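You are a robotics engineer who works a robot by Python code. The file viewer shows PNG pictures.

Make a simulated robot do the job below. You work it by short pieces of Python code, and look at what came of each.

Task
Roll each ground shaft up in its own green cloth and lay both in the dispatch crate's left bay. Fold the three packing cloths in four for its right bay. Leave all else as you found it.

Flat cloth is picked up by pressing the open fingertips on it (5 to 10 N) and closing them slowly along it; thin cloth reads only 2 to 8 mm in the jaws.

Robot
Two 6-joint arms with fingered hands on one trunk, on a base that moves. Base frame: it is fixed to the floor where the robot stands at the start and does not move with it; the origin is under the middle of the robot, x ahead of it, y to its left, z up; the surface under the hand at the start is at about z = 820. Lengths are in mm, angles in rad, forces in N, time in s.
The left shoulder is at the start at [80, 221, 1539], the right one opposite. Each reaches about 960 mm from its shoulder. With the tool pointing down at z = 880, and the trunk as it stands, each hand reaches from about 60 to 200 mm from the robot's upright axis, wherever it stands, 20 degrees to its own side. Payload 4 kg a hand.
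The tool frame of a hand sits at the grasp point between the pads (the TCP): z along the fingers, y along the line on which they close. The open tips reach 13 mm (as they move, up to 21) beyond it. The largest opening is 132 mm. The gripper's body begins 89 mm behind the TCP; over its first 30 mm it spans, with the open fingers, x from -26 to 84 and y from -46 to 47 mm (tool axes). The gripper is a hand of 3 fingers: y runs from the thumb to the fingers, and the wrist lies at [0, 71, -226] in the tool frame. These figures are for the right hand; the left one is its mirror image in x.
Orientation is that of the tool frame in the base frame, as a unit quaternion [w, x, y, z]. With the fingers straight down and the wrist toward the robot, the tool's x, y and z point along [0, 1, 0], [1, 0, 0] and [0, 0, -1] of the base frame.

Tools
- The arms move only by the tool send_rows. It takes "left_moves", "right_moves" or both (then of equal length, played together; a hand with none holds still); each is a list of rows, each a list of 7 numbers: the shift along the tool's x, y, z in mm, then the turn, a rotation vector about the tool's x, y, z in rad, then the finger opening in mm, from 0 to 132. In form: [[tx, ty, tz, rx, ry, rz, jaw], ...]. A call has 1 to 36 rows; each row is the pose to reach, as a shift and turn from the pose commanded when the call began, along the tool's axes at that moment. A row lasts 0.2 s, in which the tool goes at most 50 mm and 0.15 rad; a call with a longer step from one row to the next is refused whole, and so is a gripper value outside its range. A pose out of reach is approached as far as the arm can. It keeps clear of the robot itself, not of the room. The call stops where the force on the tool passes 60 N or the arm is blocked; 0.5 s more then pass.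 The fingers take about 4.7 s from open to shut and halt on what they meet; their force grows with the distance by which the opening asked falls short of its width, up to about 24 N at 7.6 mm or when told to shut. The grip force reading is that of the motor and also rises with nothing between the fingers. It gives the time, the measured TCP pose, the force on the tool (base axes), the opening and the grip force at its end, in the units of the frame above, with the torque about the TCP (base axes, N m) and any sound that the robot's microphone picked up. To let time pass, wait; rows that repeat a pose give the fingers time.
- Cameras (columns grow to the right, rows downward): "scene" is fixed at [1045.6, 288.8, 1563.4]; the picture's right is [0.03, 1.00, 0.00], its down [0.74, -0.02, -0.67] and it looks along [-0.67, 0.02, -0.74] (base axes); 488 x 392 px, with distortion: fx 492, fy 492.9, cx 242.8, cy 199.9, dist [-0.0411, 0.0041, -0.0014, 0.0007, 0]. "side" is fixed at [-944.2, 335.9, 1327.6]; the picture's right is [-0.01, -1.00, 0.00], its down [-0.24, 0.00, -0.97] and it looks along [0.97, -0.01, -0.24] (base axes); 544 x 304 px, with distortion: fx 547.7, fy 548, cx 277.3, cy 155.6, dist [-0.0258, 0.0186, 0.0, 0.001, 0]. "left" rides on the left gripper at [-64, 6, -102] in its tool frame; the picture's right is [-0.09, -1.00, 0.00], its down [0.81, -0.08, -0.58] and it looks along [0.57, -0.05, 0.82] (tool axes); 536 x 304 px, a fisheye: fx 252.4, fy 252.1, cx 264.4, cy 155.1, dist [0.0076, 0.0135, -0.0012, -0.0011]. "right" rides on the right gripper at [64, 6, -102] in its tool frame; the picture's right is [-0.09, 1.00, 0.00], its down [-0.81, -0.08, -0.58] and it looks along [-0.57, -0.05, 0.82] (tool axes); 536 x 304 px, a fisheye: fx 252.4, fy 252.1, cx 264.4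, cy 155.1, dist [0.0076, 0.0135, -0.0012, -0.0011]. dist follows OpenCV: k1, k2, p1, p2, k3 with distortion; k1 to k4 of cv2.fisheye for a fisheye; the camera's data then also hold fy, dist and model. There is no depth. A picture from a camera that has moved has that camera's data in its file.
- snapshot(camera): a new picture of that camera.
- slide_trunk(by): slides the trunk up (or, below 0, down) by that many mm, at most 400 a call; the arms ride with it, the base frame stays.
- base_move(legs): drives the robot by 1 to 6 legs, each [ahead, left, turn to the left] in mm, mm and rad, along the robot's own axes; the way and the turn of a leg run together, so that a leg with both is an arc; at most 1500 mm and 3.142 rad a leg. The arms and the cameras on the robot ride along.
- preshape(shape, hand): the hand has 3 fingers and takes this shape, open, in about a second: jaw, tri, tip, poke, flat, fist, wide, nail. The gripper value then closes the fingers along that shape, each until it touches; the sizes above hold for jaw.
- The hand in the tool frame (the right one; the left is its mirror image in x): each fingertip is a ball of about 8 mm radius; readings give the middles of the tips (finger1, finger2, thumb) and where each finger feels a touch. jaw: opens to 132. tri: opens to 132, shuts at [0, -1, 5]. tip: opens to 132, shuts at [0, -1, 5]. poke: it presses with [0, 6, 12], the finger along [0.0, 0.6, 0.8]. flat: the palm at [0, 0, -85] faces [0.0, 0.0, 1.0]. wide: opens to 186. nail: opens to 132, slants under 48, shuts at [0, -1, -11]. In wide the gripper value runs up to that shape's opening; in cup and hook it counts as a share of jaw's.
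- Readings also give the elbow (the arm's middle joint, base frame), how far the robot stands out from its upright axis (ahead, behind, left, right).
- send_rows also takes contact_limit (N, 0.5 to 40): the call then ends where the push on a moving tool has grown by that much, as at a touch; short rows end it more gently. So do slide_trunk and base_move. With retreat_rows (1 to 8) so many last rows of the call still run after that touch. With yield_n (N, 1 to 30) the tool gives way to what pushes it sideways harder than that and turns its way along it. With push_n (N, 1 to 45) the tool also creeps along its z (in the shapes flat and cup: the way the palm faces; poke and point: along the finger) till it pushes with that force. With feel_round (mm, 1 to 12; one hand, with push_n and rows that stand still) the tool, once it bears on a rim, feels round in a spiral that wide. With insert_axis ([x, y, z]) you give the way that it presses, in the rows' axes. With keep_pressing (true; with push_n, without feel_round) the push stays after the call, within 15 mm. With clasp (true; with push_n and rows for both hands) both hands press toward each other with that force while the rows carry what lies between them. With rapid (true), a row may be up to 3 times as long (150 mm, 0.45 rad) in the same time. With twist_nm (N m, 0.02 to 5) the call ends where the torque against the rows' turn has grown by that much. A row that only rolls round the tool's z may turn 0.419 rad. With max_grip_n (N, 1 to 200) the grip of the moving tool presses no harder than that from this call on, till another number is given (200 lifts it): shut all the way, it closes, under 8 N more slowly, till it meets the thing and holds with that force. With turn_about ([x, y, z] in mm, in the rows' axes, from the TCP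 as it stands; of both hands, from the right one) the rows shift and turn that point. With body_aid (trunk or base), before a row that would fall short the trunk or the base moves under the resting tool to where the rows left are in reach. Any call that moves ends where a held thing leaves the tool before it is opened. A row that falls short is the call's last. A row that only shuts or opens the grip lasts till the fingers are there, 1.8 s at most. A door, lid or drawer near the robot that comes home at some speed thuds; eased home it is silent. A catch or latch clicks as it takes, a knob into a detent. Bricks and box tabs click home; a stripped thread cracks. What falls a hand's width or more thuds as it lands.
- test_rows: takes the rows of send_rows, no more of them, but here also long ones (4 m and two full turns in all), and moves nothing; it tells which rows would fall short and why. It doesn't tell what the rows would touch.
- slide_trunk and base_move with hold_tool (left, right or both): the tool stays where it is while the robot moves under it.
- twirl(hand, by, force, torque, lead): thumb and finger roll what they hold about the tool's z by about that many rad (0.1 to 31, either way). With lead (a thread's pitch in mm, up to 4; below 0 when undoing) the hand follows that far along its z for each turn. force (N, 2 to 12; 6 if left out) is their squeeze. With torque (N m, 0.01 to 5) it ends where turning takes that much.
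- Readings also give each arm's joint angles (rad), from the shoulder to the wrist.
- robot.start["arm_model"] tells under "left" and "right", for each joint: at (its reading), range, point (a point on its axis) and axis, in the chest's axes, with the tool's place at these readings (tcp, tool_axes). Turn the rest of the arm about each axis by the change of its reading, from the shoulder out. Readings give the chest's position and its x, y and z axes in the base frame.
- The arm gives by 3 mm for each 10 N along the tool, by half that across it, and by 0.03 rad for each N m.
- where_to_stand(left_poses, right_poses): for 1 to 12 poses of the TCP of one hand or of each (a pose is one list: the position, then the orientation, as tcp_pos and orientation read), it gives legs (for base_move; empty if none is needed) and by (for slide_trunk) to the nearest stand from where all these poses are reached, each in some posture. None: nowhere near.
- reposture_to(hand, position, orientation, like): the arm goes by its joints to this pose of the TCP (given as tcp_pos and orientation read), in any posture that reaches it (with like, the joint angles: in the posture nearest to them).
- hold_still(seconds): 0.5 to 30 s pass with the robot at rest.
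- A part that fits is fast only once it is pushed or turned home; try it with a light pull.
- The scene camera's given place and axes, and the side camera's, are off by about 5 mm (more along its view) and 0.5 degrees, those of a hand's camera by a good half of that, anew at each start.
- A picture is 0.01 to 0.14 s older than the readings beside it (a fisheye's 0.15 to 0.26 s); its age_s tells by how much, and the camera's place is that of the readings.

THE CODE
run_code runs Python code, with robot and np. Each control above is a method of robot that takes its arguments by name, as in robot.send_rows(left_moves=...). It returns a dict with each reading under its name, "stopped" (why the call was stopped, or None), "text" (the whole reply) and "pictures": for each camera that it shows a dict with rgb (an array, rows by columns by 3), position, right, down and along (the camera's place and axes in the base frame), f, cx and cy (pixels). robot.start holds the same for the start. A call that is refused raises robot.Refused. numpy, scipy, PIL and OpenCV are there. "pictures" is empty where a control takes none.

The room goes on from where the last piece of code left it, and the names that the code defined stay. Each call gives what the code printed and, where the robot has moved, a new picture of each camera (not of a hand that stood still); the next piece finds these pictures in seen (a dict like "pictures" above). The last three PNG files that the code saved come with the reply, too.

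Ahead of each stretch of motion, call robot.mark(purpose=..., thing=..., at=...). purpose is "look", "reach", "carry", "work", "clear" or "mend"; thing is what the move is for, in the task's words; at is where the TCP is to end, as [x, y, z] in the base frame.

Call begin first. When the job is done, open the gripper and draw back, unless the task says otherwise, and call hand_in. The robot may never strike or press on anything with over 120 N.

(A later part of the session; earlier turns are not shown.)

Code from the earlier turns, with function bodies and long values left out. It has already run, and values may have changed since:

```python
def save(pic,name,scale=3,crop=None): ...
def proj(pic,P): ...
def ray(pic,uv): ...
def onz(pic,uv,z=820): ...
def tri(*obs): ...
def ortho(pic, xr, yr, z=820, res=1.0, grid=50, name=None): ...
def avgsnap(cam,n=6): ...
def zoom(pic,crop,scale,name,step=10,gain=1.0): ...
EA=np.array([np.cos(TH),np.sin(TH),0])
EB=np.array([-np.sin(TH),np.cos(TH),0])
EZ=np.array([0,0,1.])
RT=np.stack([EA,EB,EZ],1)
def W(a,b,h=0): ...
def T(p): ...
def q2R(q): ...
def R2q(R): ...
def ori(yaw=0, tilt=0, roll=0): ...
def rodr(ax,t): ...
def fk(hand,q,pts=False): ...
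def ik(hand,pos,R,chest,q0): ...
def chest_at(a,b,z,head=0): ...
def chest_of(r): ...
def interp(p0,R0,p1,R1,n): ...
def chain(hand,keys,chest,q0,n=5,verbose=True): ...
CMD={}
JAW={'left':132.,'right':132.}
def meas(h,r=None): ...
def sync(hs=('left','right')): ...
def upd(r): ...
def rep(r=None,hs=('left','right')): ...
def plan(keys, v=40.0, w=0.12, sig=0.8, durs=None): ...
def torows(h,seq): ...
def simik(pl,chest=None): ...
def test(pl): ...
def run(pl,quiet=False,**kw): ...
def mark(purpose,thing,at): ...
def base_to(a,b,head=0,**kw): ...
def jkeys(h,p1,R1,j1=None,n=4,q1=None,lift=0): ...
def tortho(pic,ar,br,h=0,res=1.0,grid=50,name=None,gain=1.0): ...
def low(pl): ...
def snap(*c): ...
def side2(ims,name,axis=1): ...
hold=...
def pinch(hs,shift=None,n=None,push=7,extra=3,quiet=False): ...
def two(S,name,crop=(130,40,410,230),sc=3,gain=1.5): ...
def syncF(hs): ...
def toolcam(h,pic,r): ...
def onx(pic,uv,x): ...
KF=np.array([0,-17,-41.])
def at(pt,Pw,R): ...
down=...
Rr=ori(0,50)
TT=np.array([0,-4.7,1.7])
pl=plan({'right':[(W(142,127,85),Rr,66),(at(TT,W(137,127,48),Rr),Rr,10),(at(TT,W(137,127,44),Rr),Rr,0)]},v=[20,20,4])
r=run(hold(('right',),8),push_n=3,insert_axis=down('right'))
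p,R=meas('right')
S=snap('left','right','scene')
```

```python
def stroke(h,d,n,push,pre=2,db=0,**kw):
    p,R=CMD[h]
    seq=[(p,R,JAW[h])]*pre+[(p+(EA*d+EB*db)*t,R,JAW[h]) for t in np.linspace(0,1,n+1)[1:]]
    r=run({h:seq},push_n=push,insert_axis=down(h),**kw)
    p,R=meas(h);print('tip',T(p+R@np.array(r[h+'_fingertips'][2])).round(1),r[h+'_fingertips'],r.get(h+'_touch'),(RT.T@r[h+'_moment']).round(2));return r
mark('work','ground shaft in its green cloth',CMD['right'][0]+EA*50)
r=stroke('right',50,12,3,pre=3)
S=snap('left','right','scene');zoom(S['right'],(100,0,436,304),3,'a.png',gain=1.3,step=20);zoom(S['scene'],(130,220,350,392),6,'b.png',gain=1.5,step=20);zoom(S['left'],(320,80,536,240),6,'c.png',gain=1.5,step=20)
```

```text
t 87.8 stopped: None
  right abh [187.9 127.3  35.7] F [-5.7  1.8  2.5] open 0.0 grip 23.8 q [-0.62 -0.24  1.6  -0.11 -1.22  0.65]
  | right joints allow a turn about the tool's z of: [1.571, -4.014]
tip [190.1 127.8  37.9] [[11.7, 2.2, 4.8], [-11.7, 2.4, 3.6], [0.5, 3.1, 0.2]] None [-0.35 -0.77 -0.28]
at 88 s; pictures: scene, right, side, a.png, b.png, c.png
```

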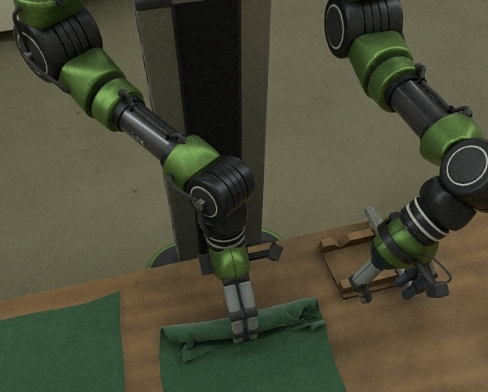

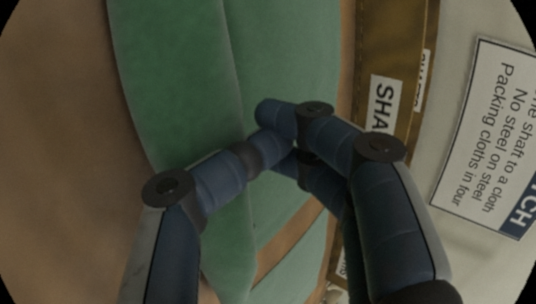

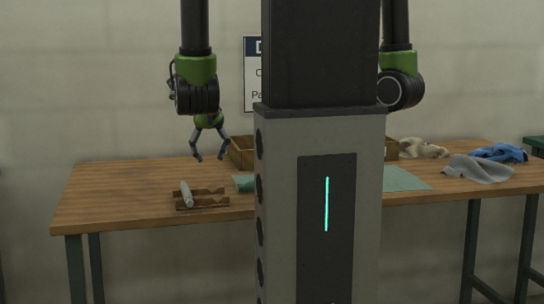

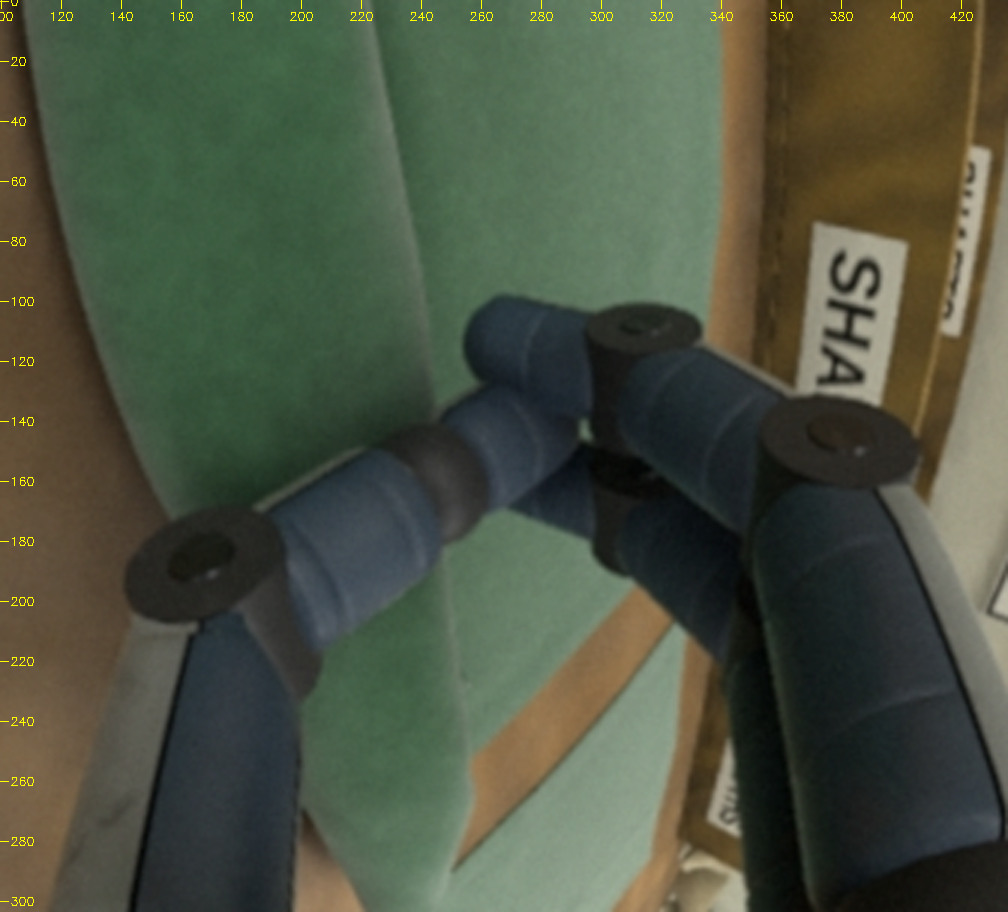

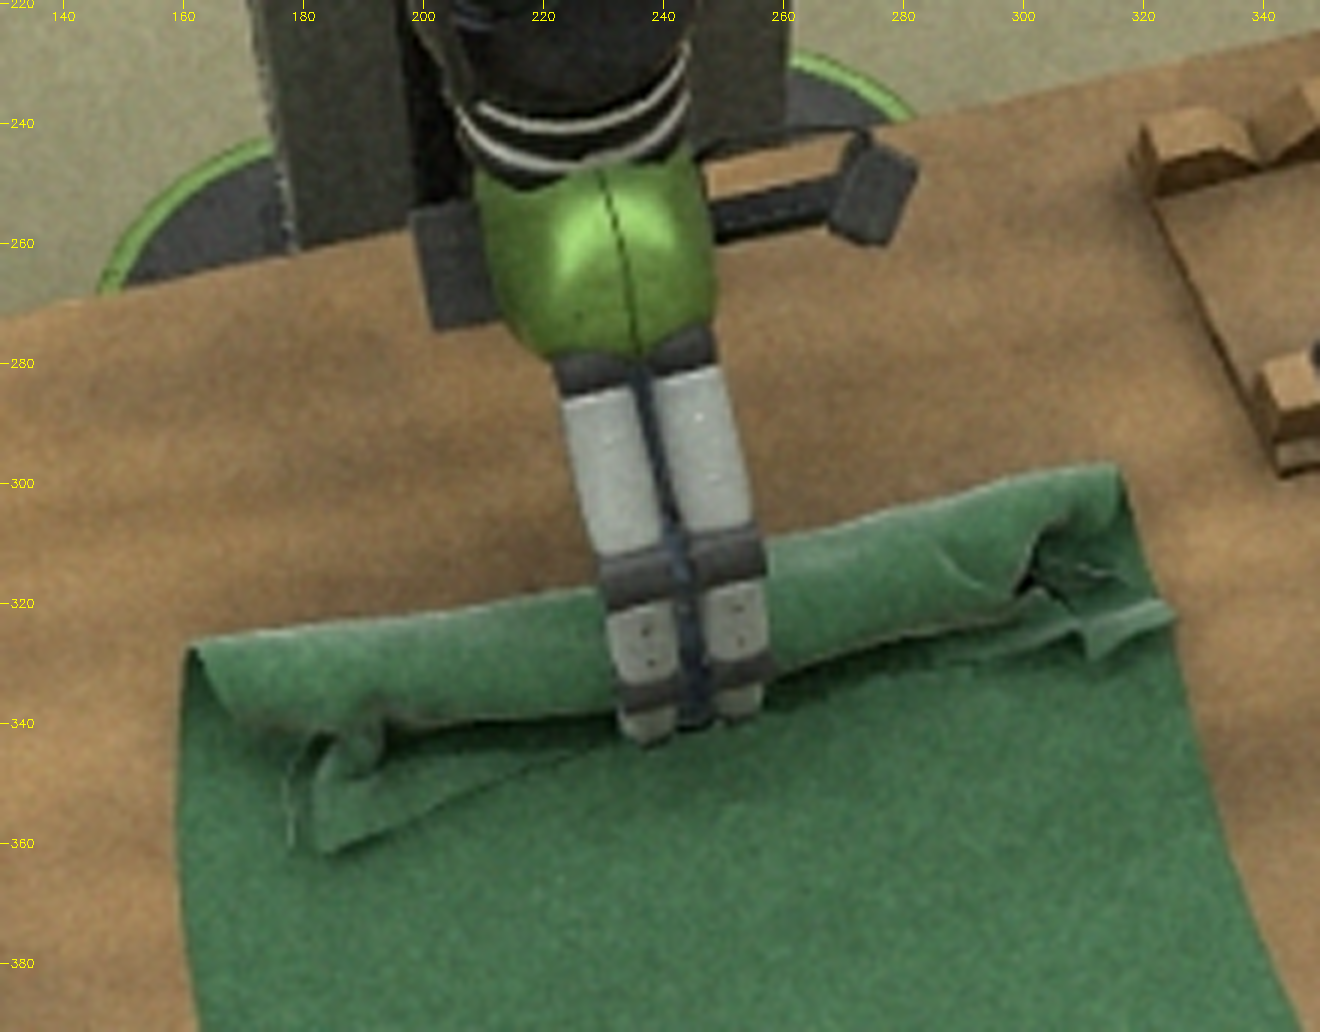

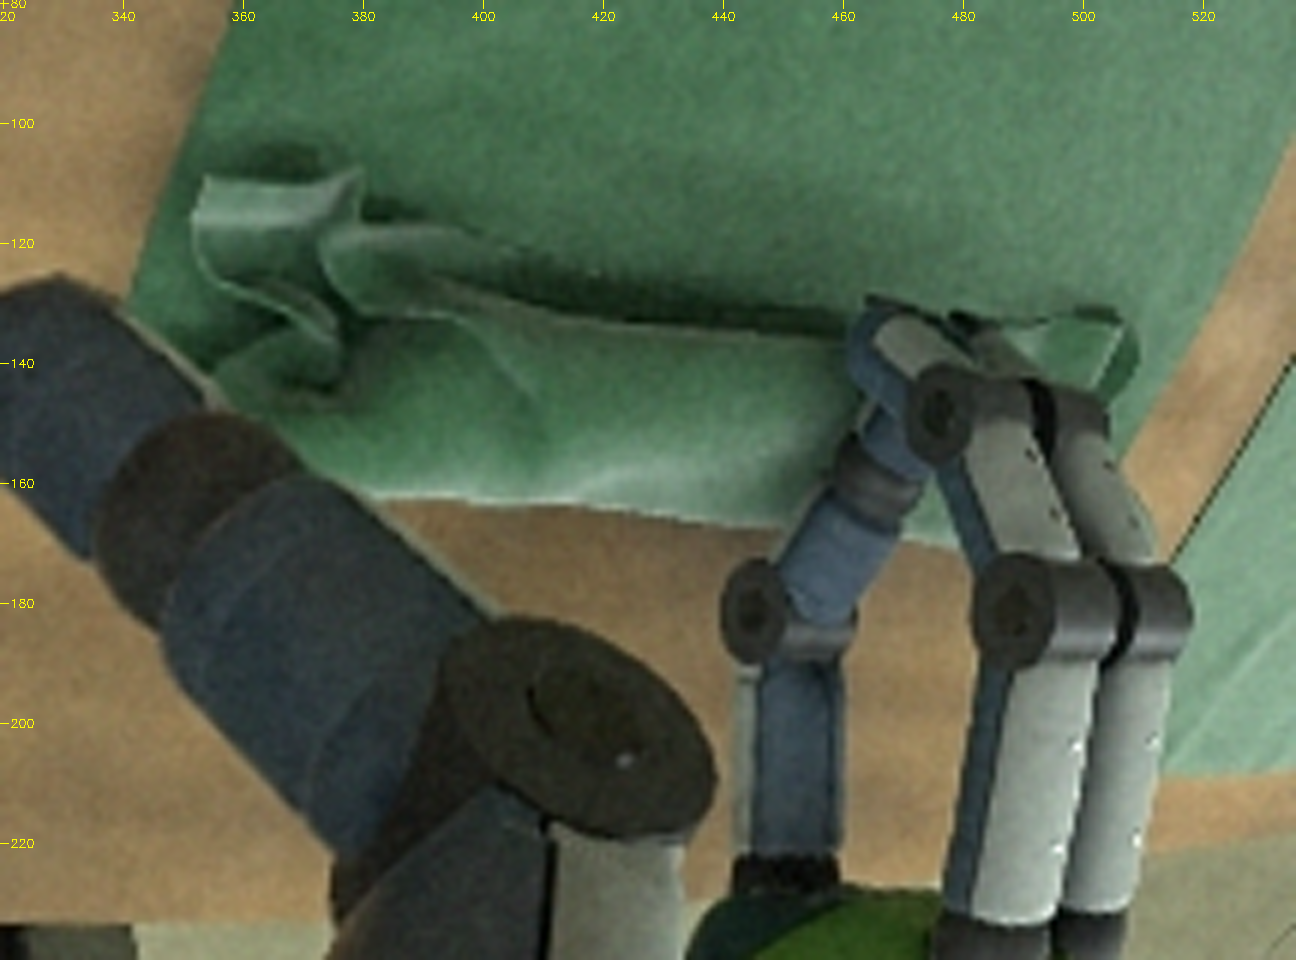

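```python
syncF(['right'])
r=stroke('right',48,10,3,pre=0)
def rollview(S):
    side2([tortho(S['left'],(100,360),(-40,300),h=15,res=.4,grid=20,gain=1.4),tortho(S['scene'],(100,360),(-40,300),h=15,res=.4,grid=20,gain=1.4)],'a.png')
S=snap('left','right','scene');rollview(S);zoom(S['scene'],(130,220,350,392),6,'b.png',gain=1.5,step=20)
```

```text
t 92.9 stopped: None
  right abh [237.1 127.3  39. ] F [-3.9  1.8  5.3] open 0.0 grip 24.1 q [-0.53 -0.14  1.52 -0.09 -1.24  0.55]
  | right_touch: [-, -, [-0.5, -45.2, -35.0]] | right joints allow a turn about the tool's z of: [1.745, -3.84]
tip [239.3 127.8  41.2] [[11.7, 2.2, 4.8], [-11.7, 2.4, 3.6], [0.5, 3.1, 0.2]] [None, None, [-0.5, -45.2, -35.0]] [-0.34 -0.4  -0.25]
at 93 s; pictures: scene, right, side, a.png, b.png
```

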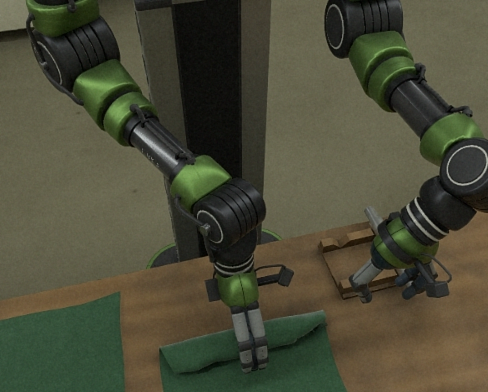

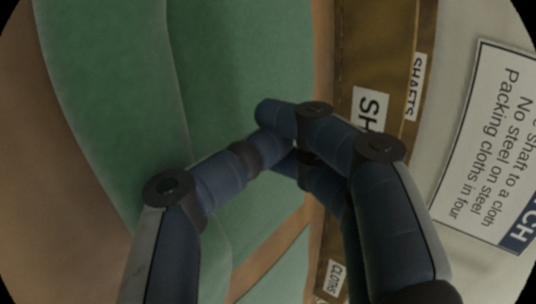

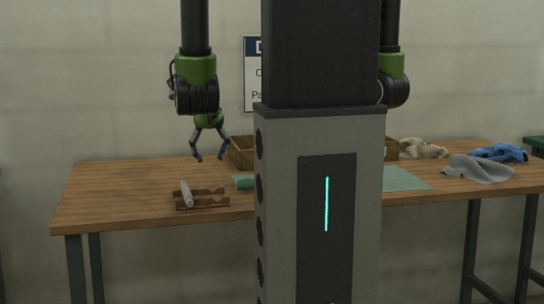

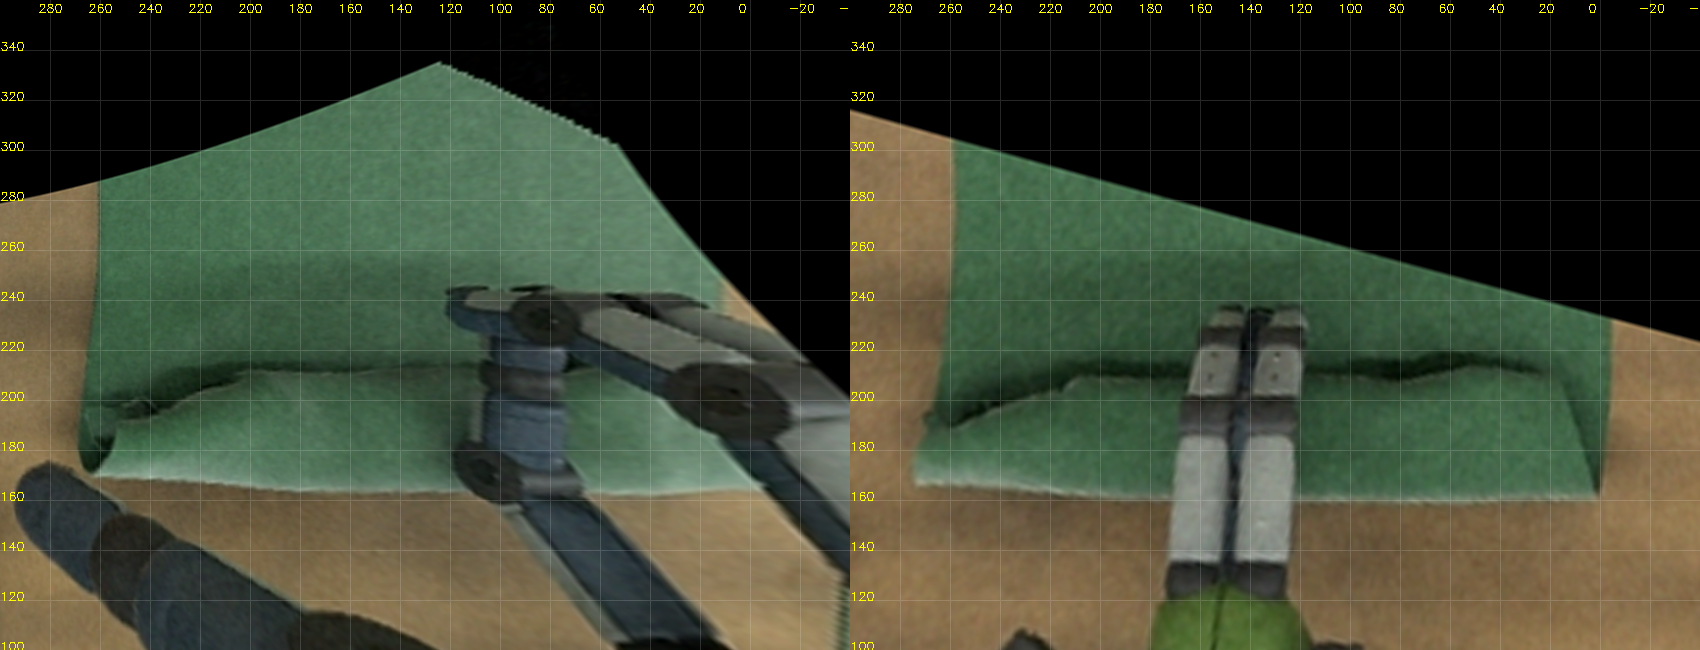

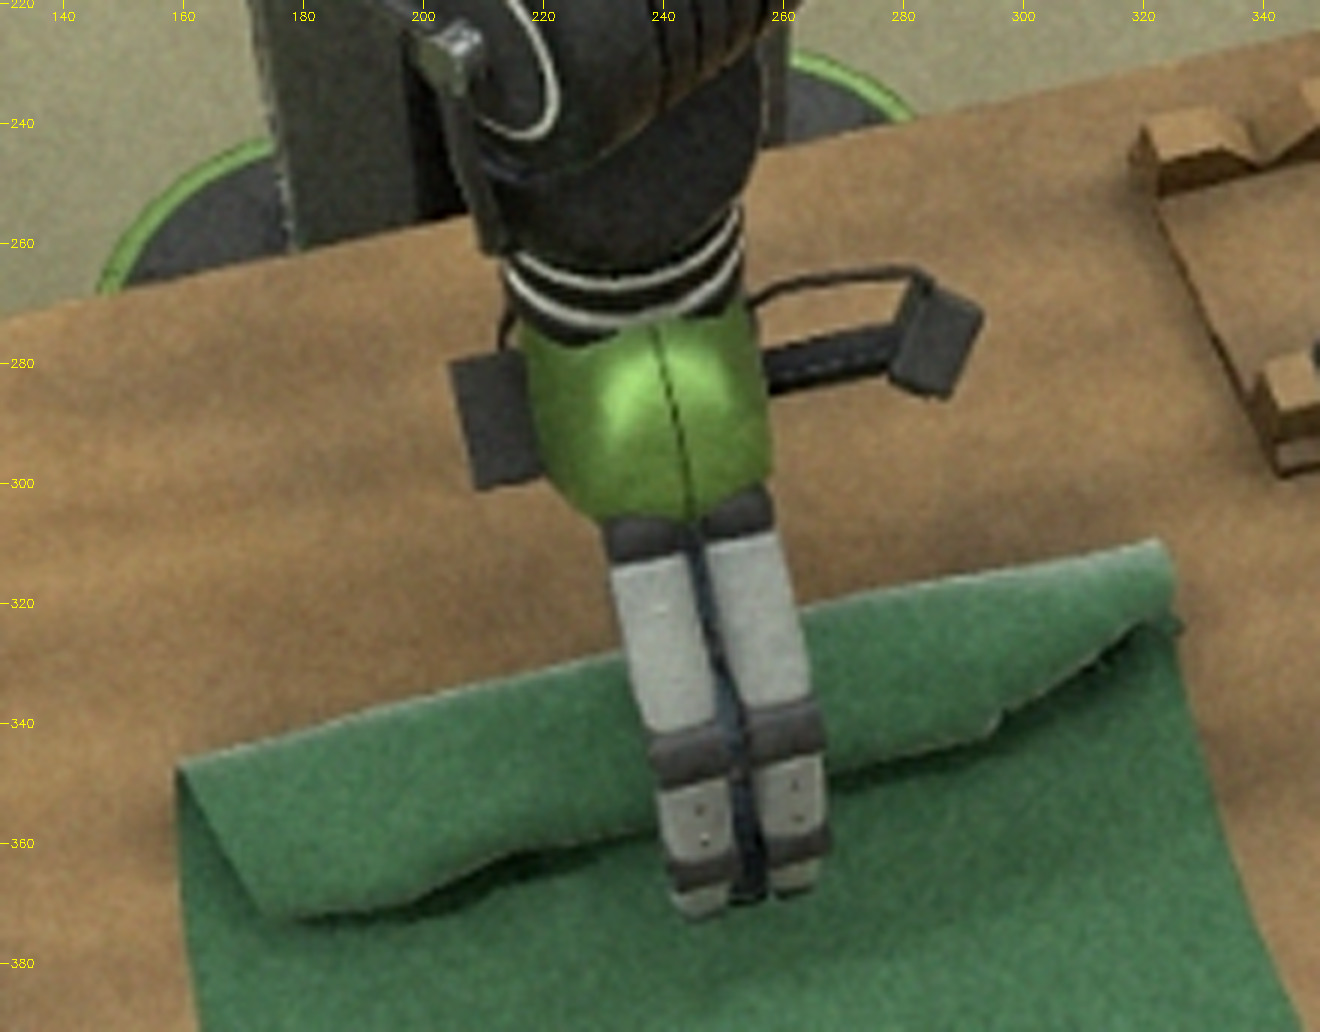

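```python
def reset(h,a,b,hh,R):
    syncF([h]);p=CMD[h][0]
    pl=plan({h:[(p+EZ*14-EA*4,R),(W(a+2,b,hh+13),R),(W(a,b,hh+1),R)]},v=[12,22,8],sig=.6)
    return run(pl,quiet=True)
reset('right',182,129,38,Rr)
r=stroke('right',102,18,3,pre=4)
S=snap('left','right','scene');rollview(S);zoom(S['scene'],(130,220,350,392),6,'b.png',gain=1.5,step=20)
```

```text
t 102.4 stopped: None
  right abh [282.2 128.7  27.7] F [-4.2  2.3 -3.1] open 0.0 grip 2.9 q [-0.47 -0.03  1.36 -0.09 -1.17  0.5 ]
  | right joints allow a turn about the tool's z of: [1.745, -3.665]
tip [282.  129.1  26. ] [[12.4, 2.8, 4.0], [-11.8, 3.8, 3.5], [0.4, -1.4, 0.9]] None [-0.29 -0.87 -0.29]
at 102 s; pictures: scene, right, side, a.png, b.png
```

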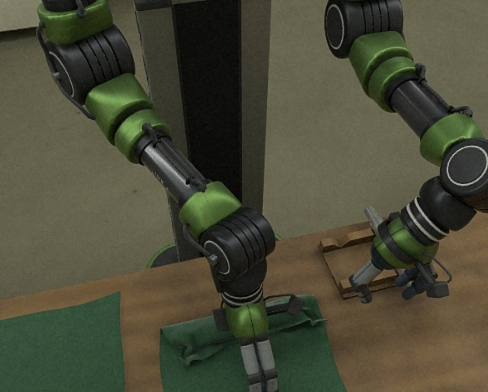

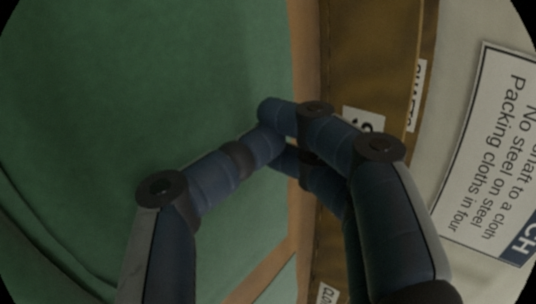

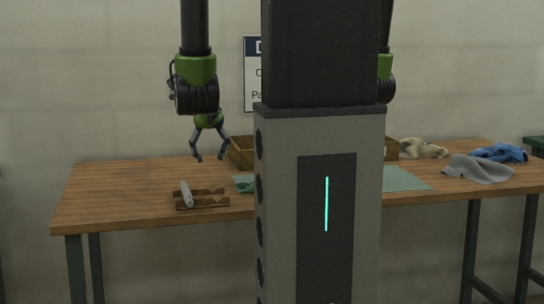

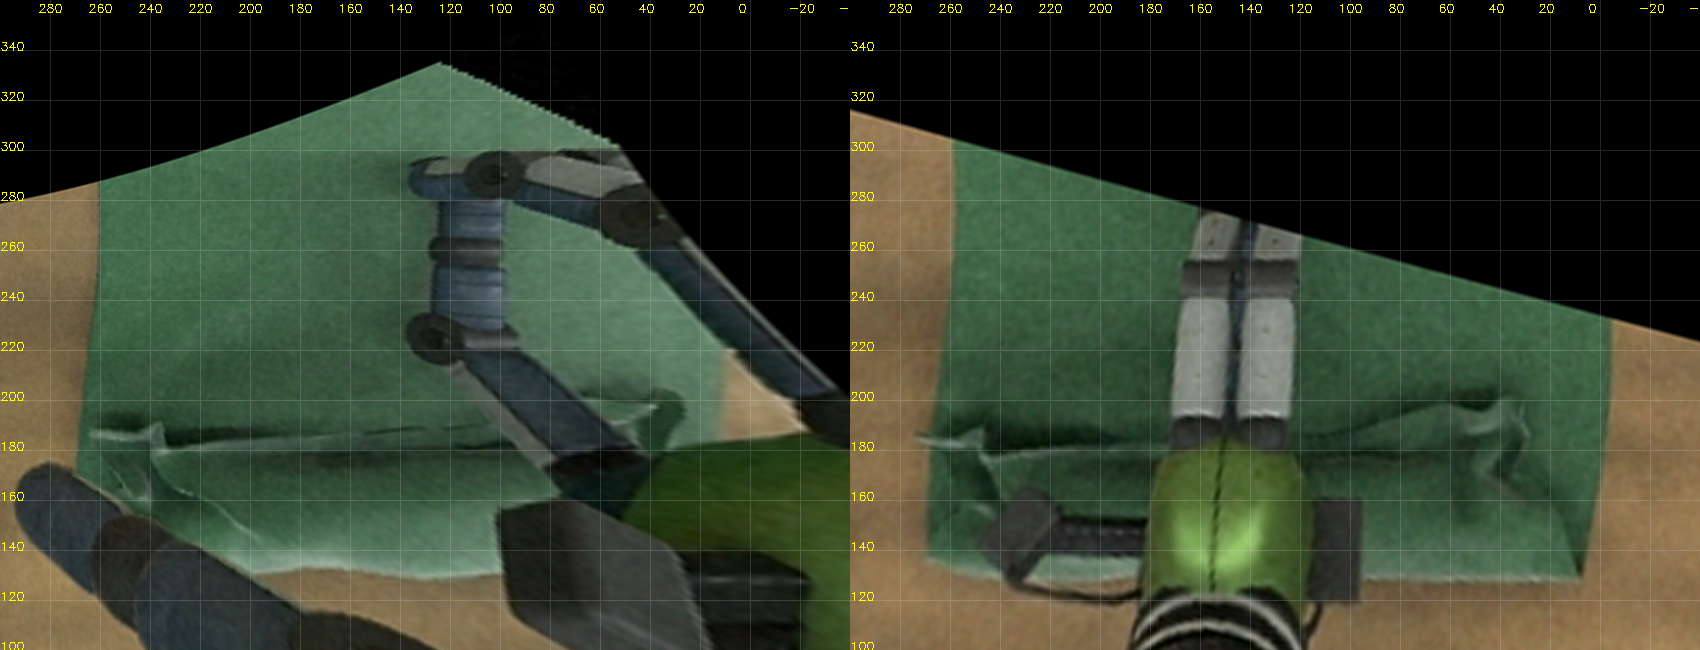

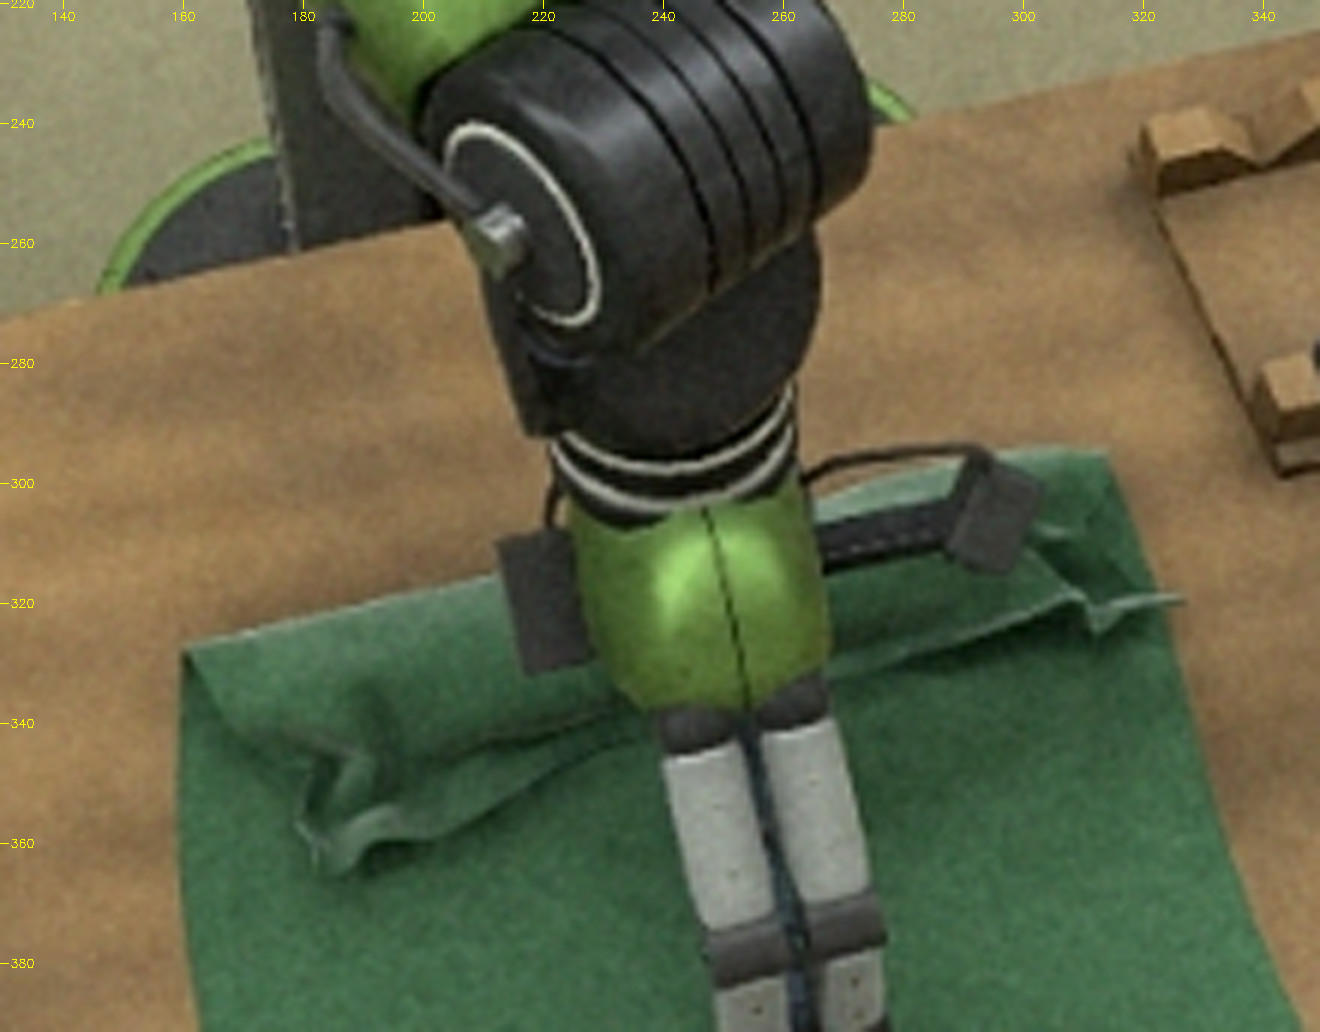

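```python
sync(['right']);mark('mend','ground shaft in its green cloth',W(148,129,42))
pl=plan({'right':[(W(262,129,58),Rr),(W(160,129,62),Rr),(W(148,129,46),Rr)]},v=[20,30,10],sig=.6)
r=run(pl)
S=snap('left','right','scene');rollview(S);zoom(S['right'],(100,0,436,304),3,'b.png',gain=1.3,step=20)
```

```text
t 105.1 stopped: None
  right abh [148.2 128.9  45.2] F [-3.9  2.3 -3. ] open 0.0 grip 3.6 q [-0.73 -0.33  1.69 -0.13 -1.23  0.76]
  | right joints allow a turn about the tool's z of: [1.571, -4.189]
at 105 s; pictures: scene, right, side, a.png, b.png
```

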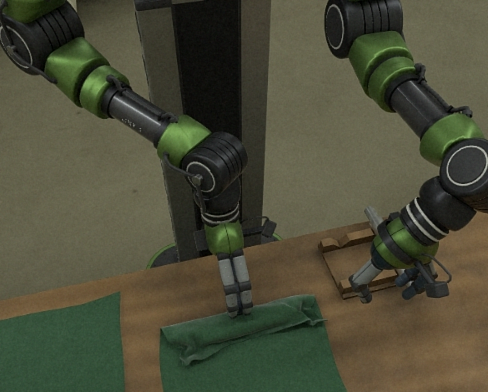

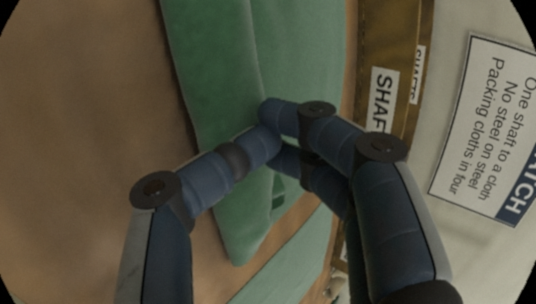

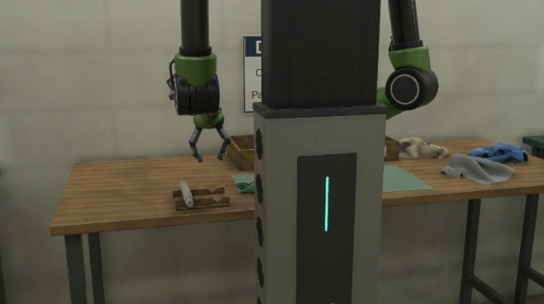

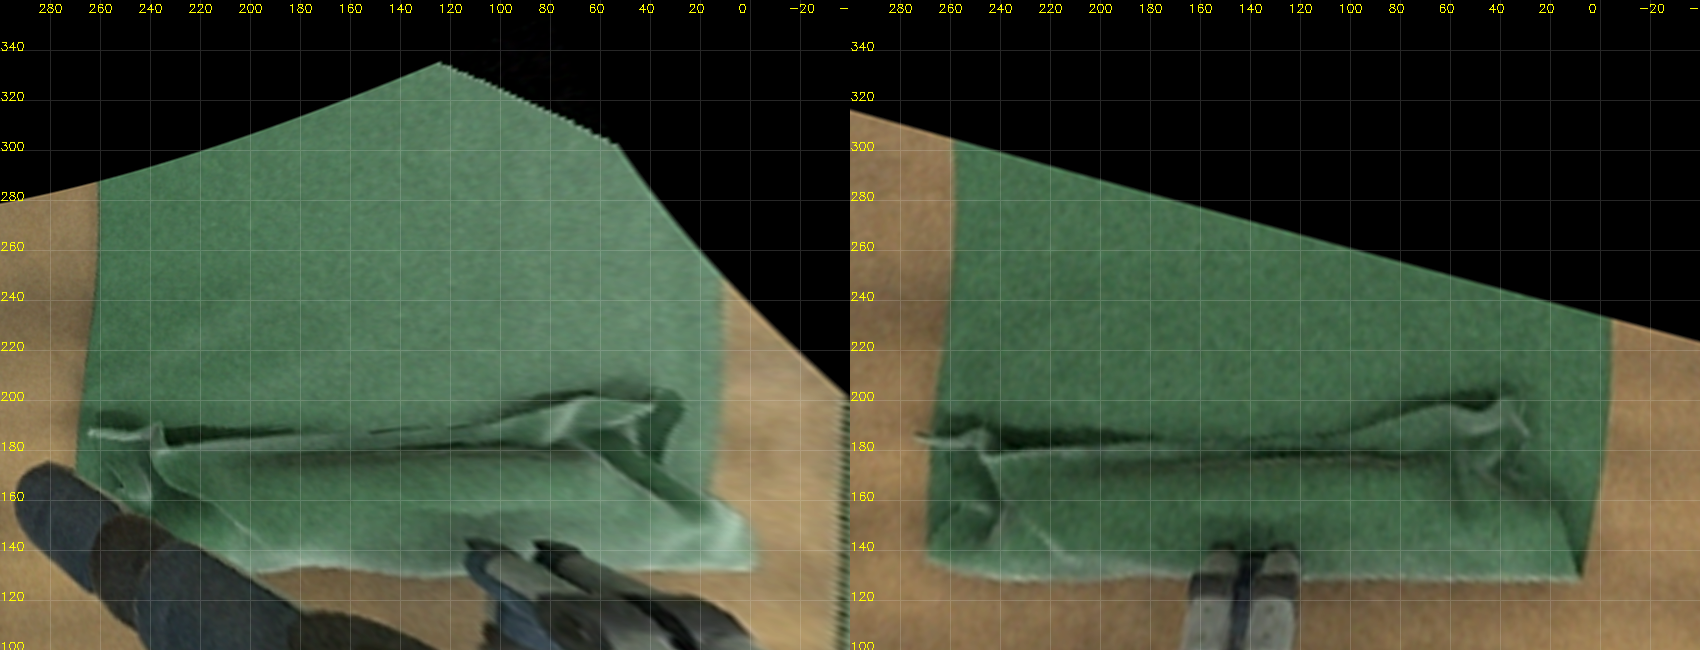

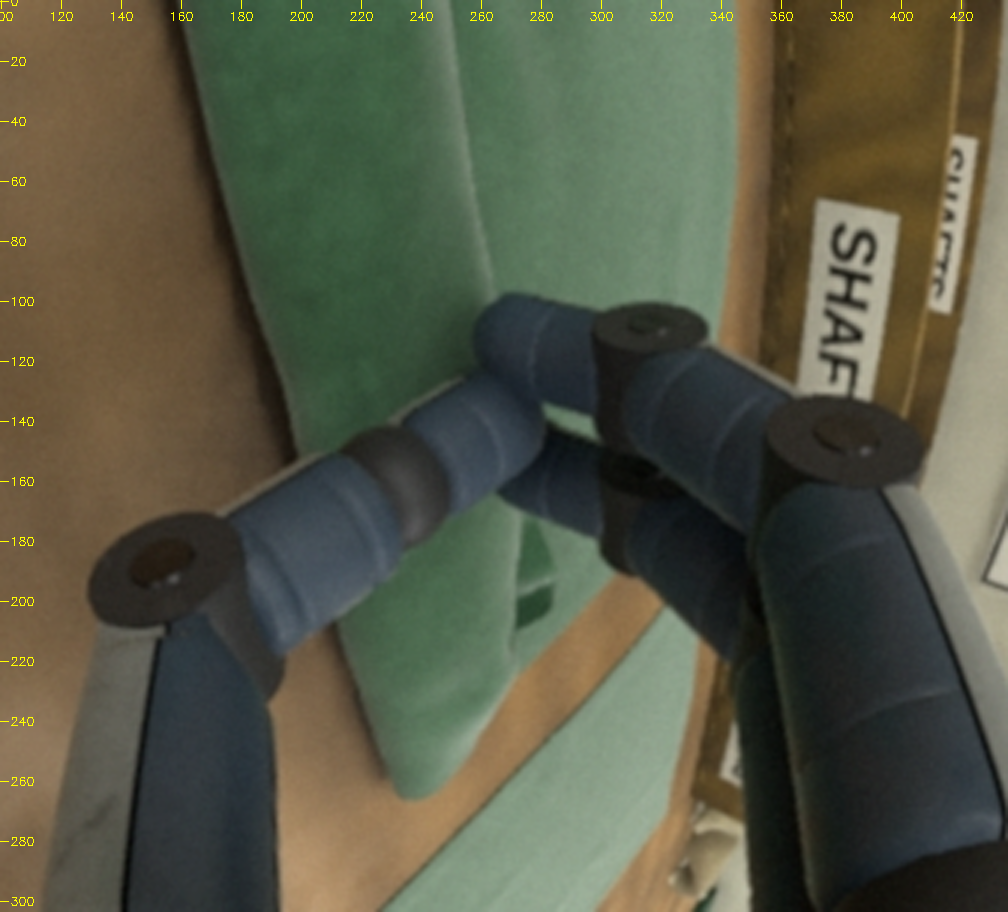

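```python
mark('work','ground shaft in its green cloth',W(260,129,40))
r=run(plan({'right':[(W(148,129,36),Rr)]},v=5,sig=0),quiet=True)
r=stroke('right',114,20,3,pre=3)
S=snap('left','right','scene');rollview(S);zoom(S['scene'],(130,220,350,392),6,'b.png',gain=1.5,step=20)
```

```text
t 111.4 stopped: None
  right abh [262.9 129.6  38.3] F [-3.6  2.   3.3] open 0.0 grip 24.4 q [-0.5  -0.08  1.45 -0.09 -1.23  0.52]
  | right_touch: [-, -, [0.7, -42.6, -32.5]] | right joints allow a turn about the tool's z of: [1.745, -3.665]
tip [265.1 129.3  41.2] [[11.6, 2.8, 4.0], [-12.1, 2.5, 4.1], [-0.3, 3.6, -0.2]] [None, None, [0.7, -42.6, -32.5]] [-0.28 -0.58 -0.24]
at 112 s; pictures: scene, right, side, a.png, b.png
```

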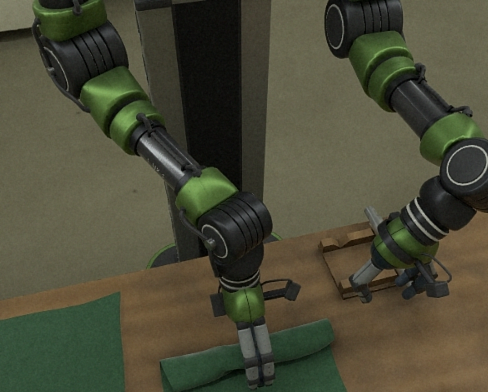

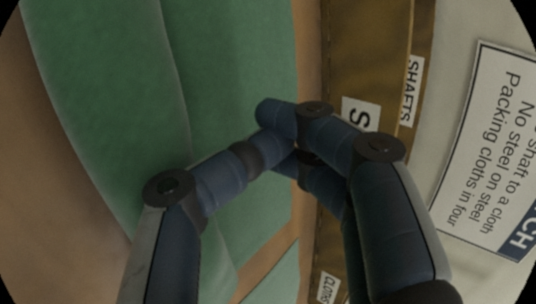

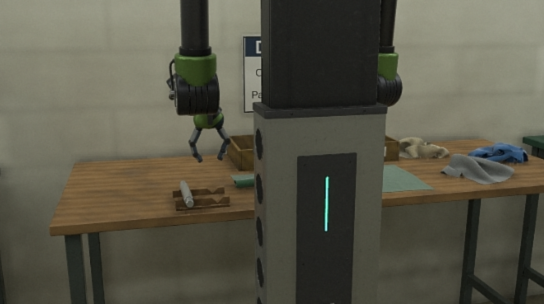

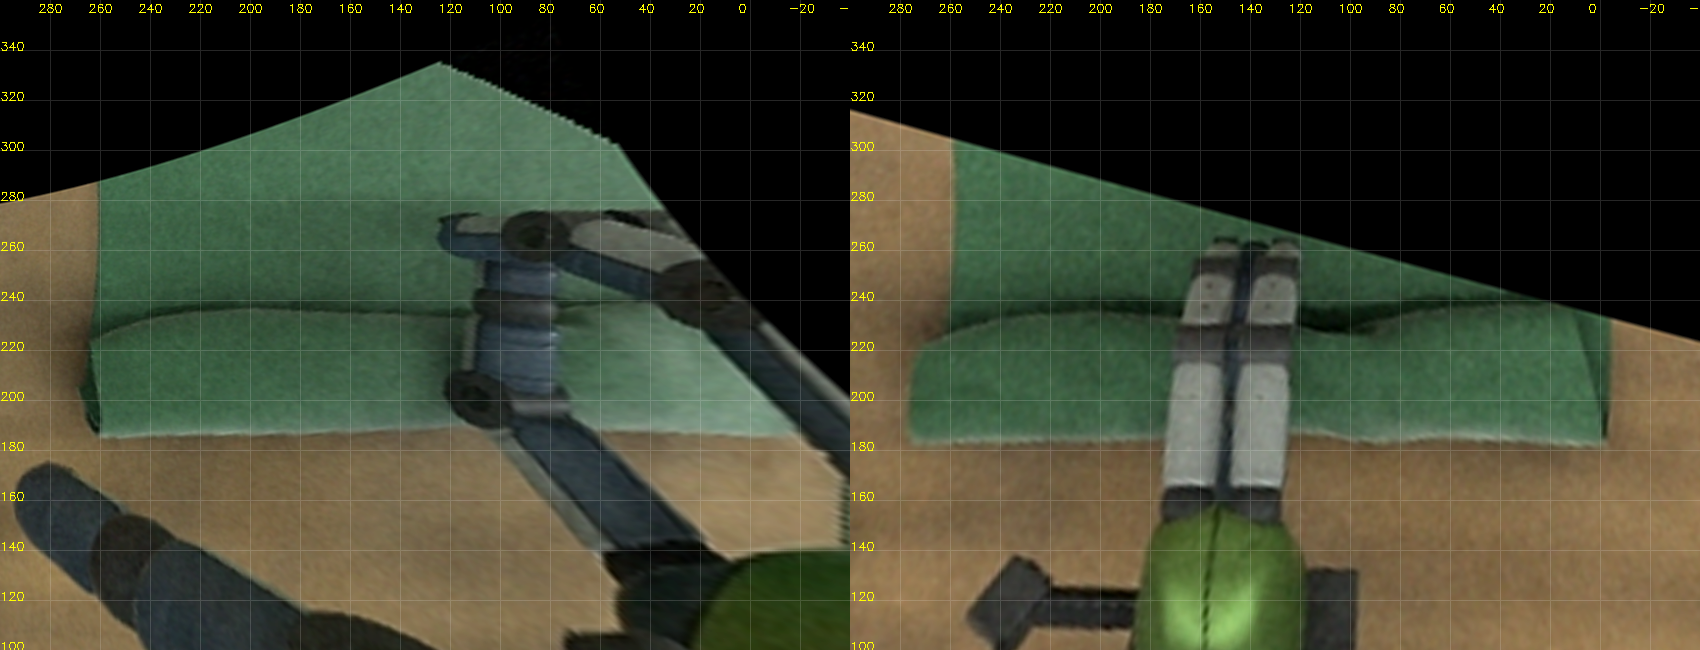

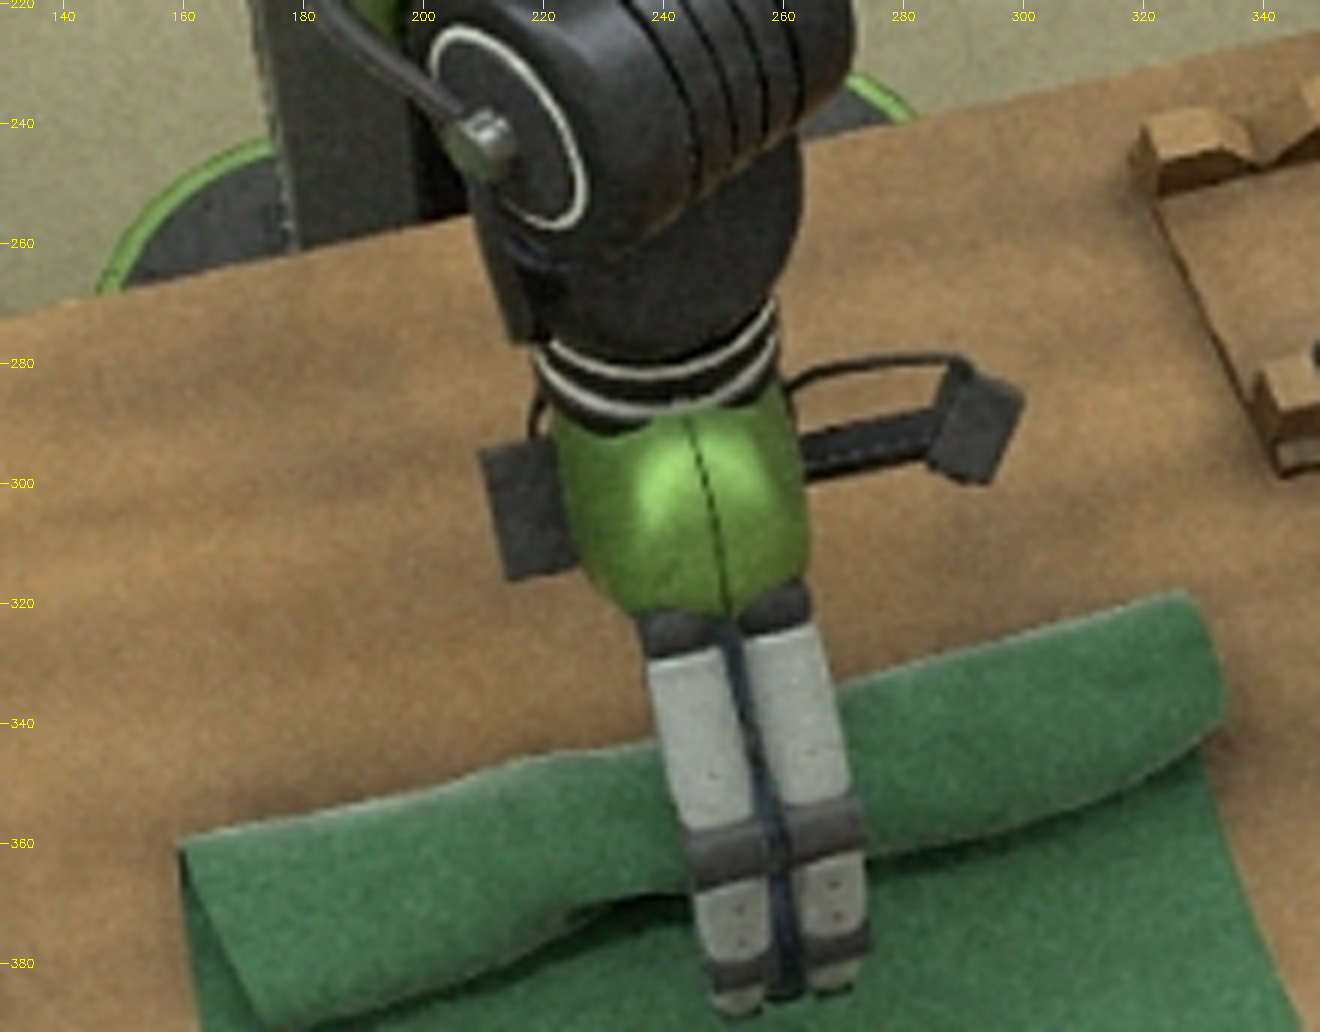

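```python
syncF(['right']);p=CMD['right'][0]
mark('reach','ground shaft in its green cloth',W(208,130,50))
pl=plan({'right':[(p+EZ*8,Rr),(p+EZ*21,Rr),(W(215,130,58),Rr),(W(208,130,50),Rr)]},v=[4,10,22,8],sig=.5)
r=run(pl)
S=snap('left','right','scene');rollview(S)
```

```text
t 114.4 stopped: None
  right abh [206.1 130.1  48.7] F [-3.8  2.7 -3. ] open 0.0 grip 2.3 q [-0.6  -0.22  1.61 -0.11 -1.25  0.62]
  | right joints allow a turn about the tool's z of: [1.745, -3.84]
at 114 s; pictures: scene, right, side, a.png
```

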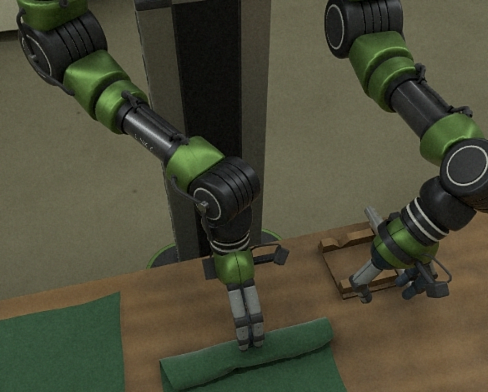

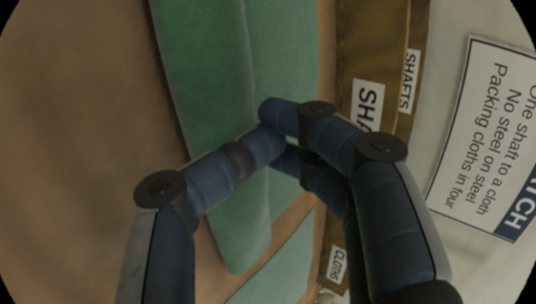

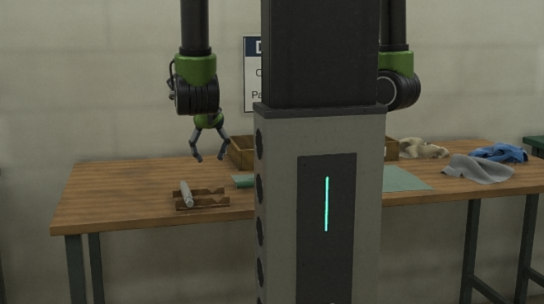

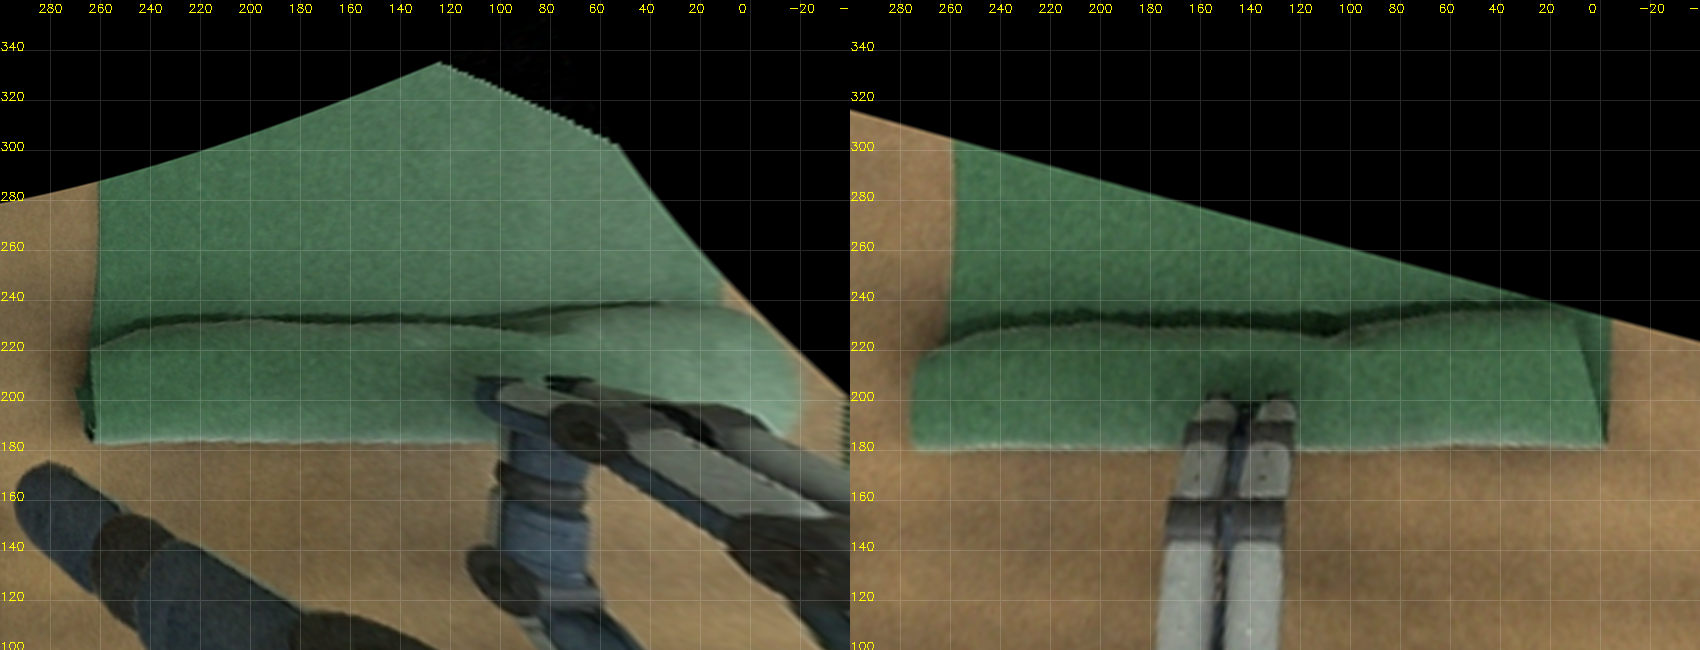

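```python
def rollstroke(h,a,b,d,h0=38,push=3,back=True):
    mark('work','ground shaft in its green cloth',W(a+d,b,h0))
    p,R=CMD[h];p1=W(a,b,h0)
    run(plan({h:[(p1,R)]},v=6,sig=0),quiet=True)
    r=stroke(h,d,int(np.ceil(d/6)),push,pre=3)
    if back:
        syncF([h]);p=CMD[h][0];an=a+d/2+1
        mark('reach','ground shaft in its green cloth',W(an,b,h0+14))
        run(plan({h:[(p+EZ*8,R),(p+EZ*21,R),(W(an+6,b,h0+22),R),(W(an,b,h0+14),R)]},v=[4,10,22,8],sig=.5))
    return r
r=rollstroke('right',203,130,112)
S=snap('left','right','scene');rollview(S);tortho(S['right'],(150,400),(-40,220),h=16,res=.4,grid=20,gain=1.4,name='b.png')
```

```text
t 120.5 stopped: None
  right abh [313.6 129.5  37.9] F [-4.6  1.4  5.5] open 0.0 grip 23.8 q [-0.43  0.05  1.31 -0.08 -1.21  0.45]
  | right joints allow a turn about the tool's z of: [1.92, -3.665]
tip [315.9 129.6  40.9] [[12.3, 3.4, 3.8], [-11.8, 3.3, 4.1], [0.1, 3.8, -0.2]] None [-0.31 -0.47 -0.25]
t 123.0 stopped: None
  right abh [257.9 130.5  50.3] F [-3.5  2.4 -2.7] open 0.0 grip 2.8 q [-0.51 -0.1   1.51 -0.1  -1.25  0.53]
  | right joints allow a turn about the tool's z of: [1.745, -3.665]
at 123 s; pictures: scene, right, side, a.png, b.png
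```

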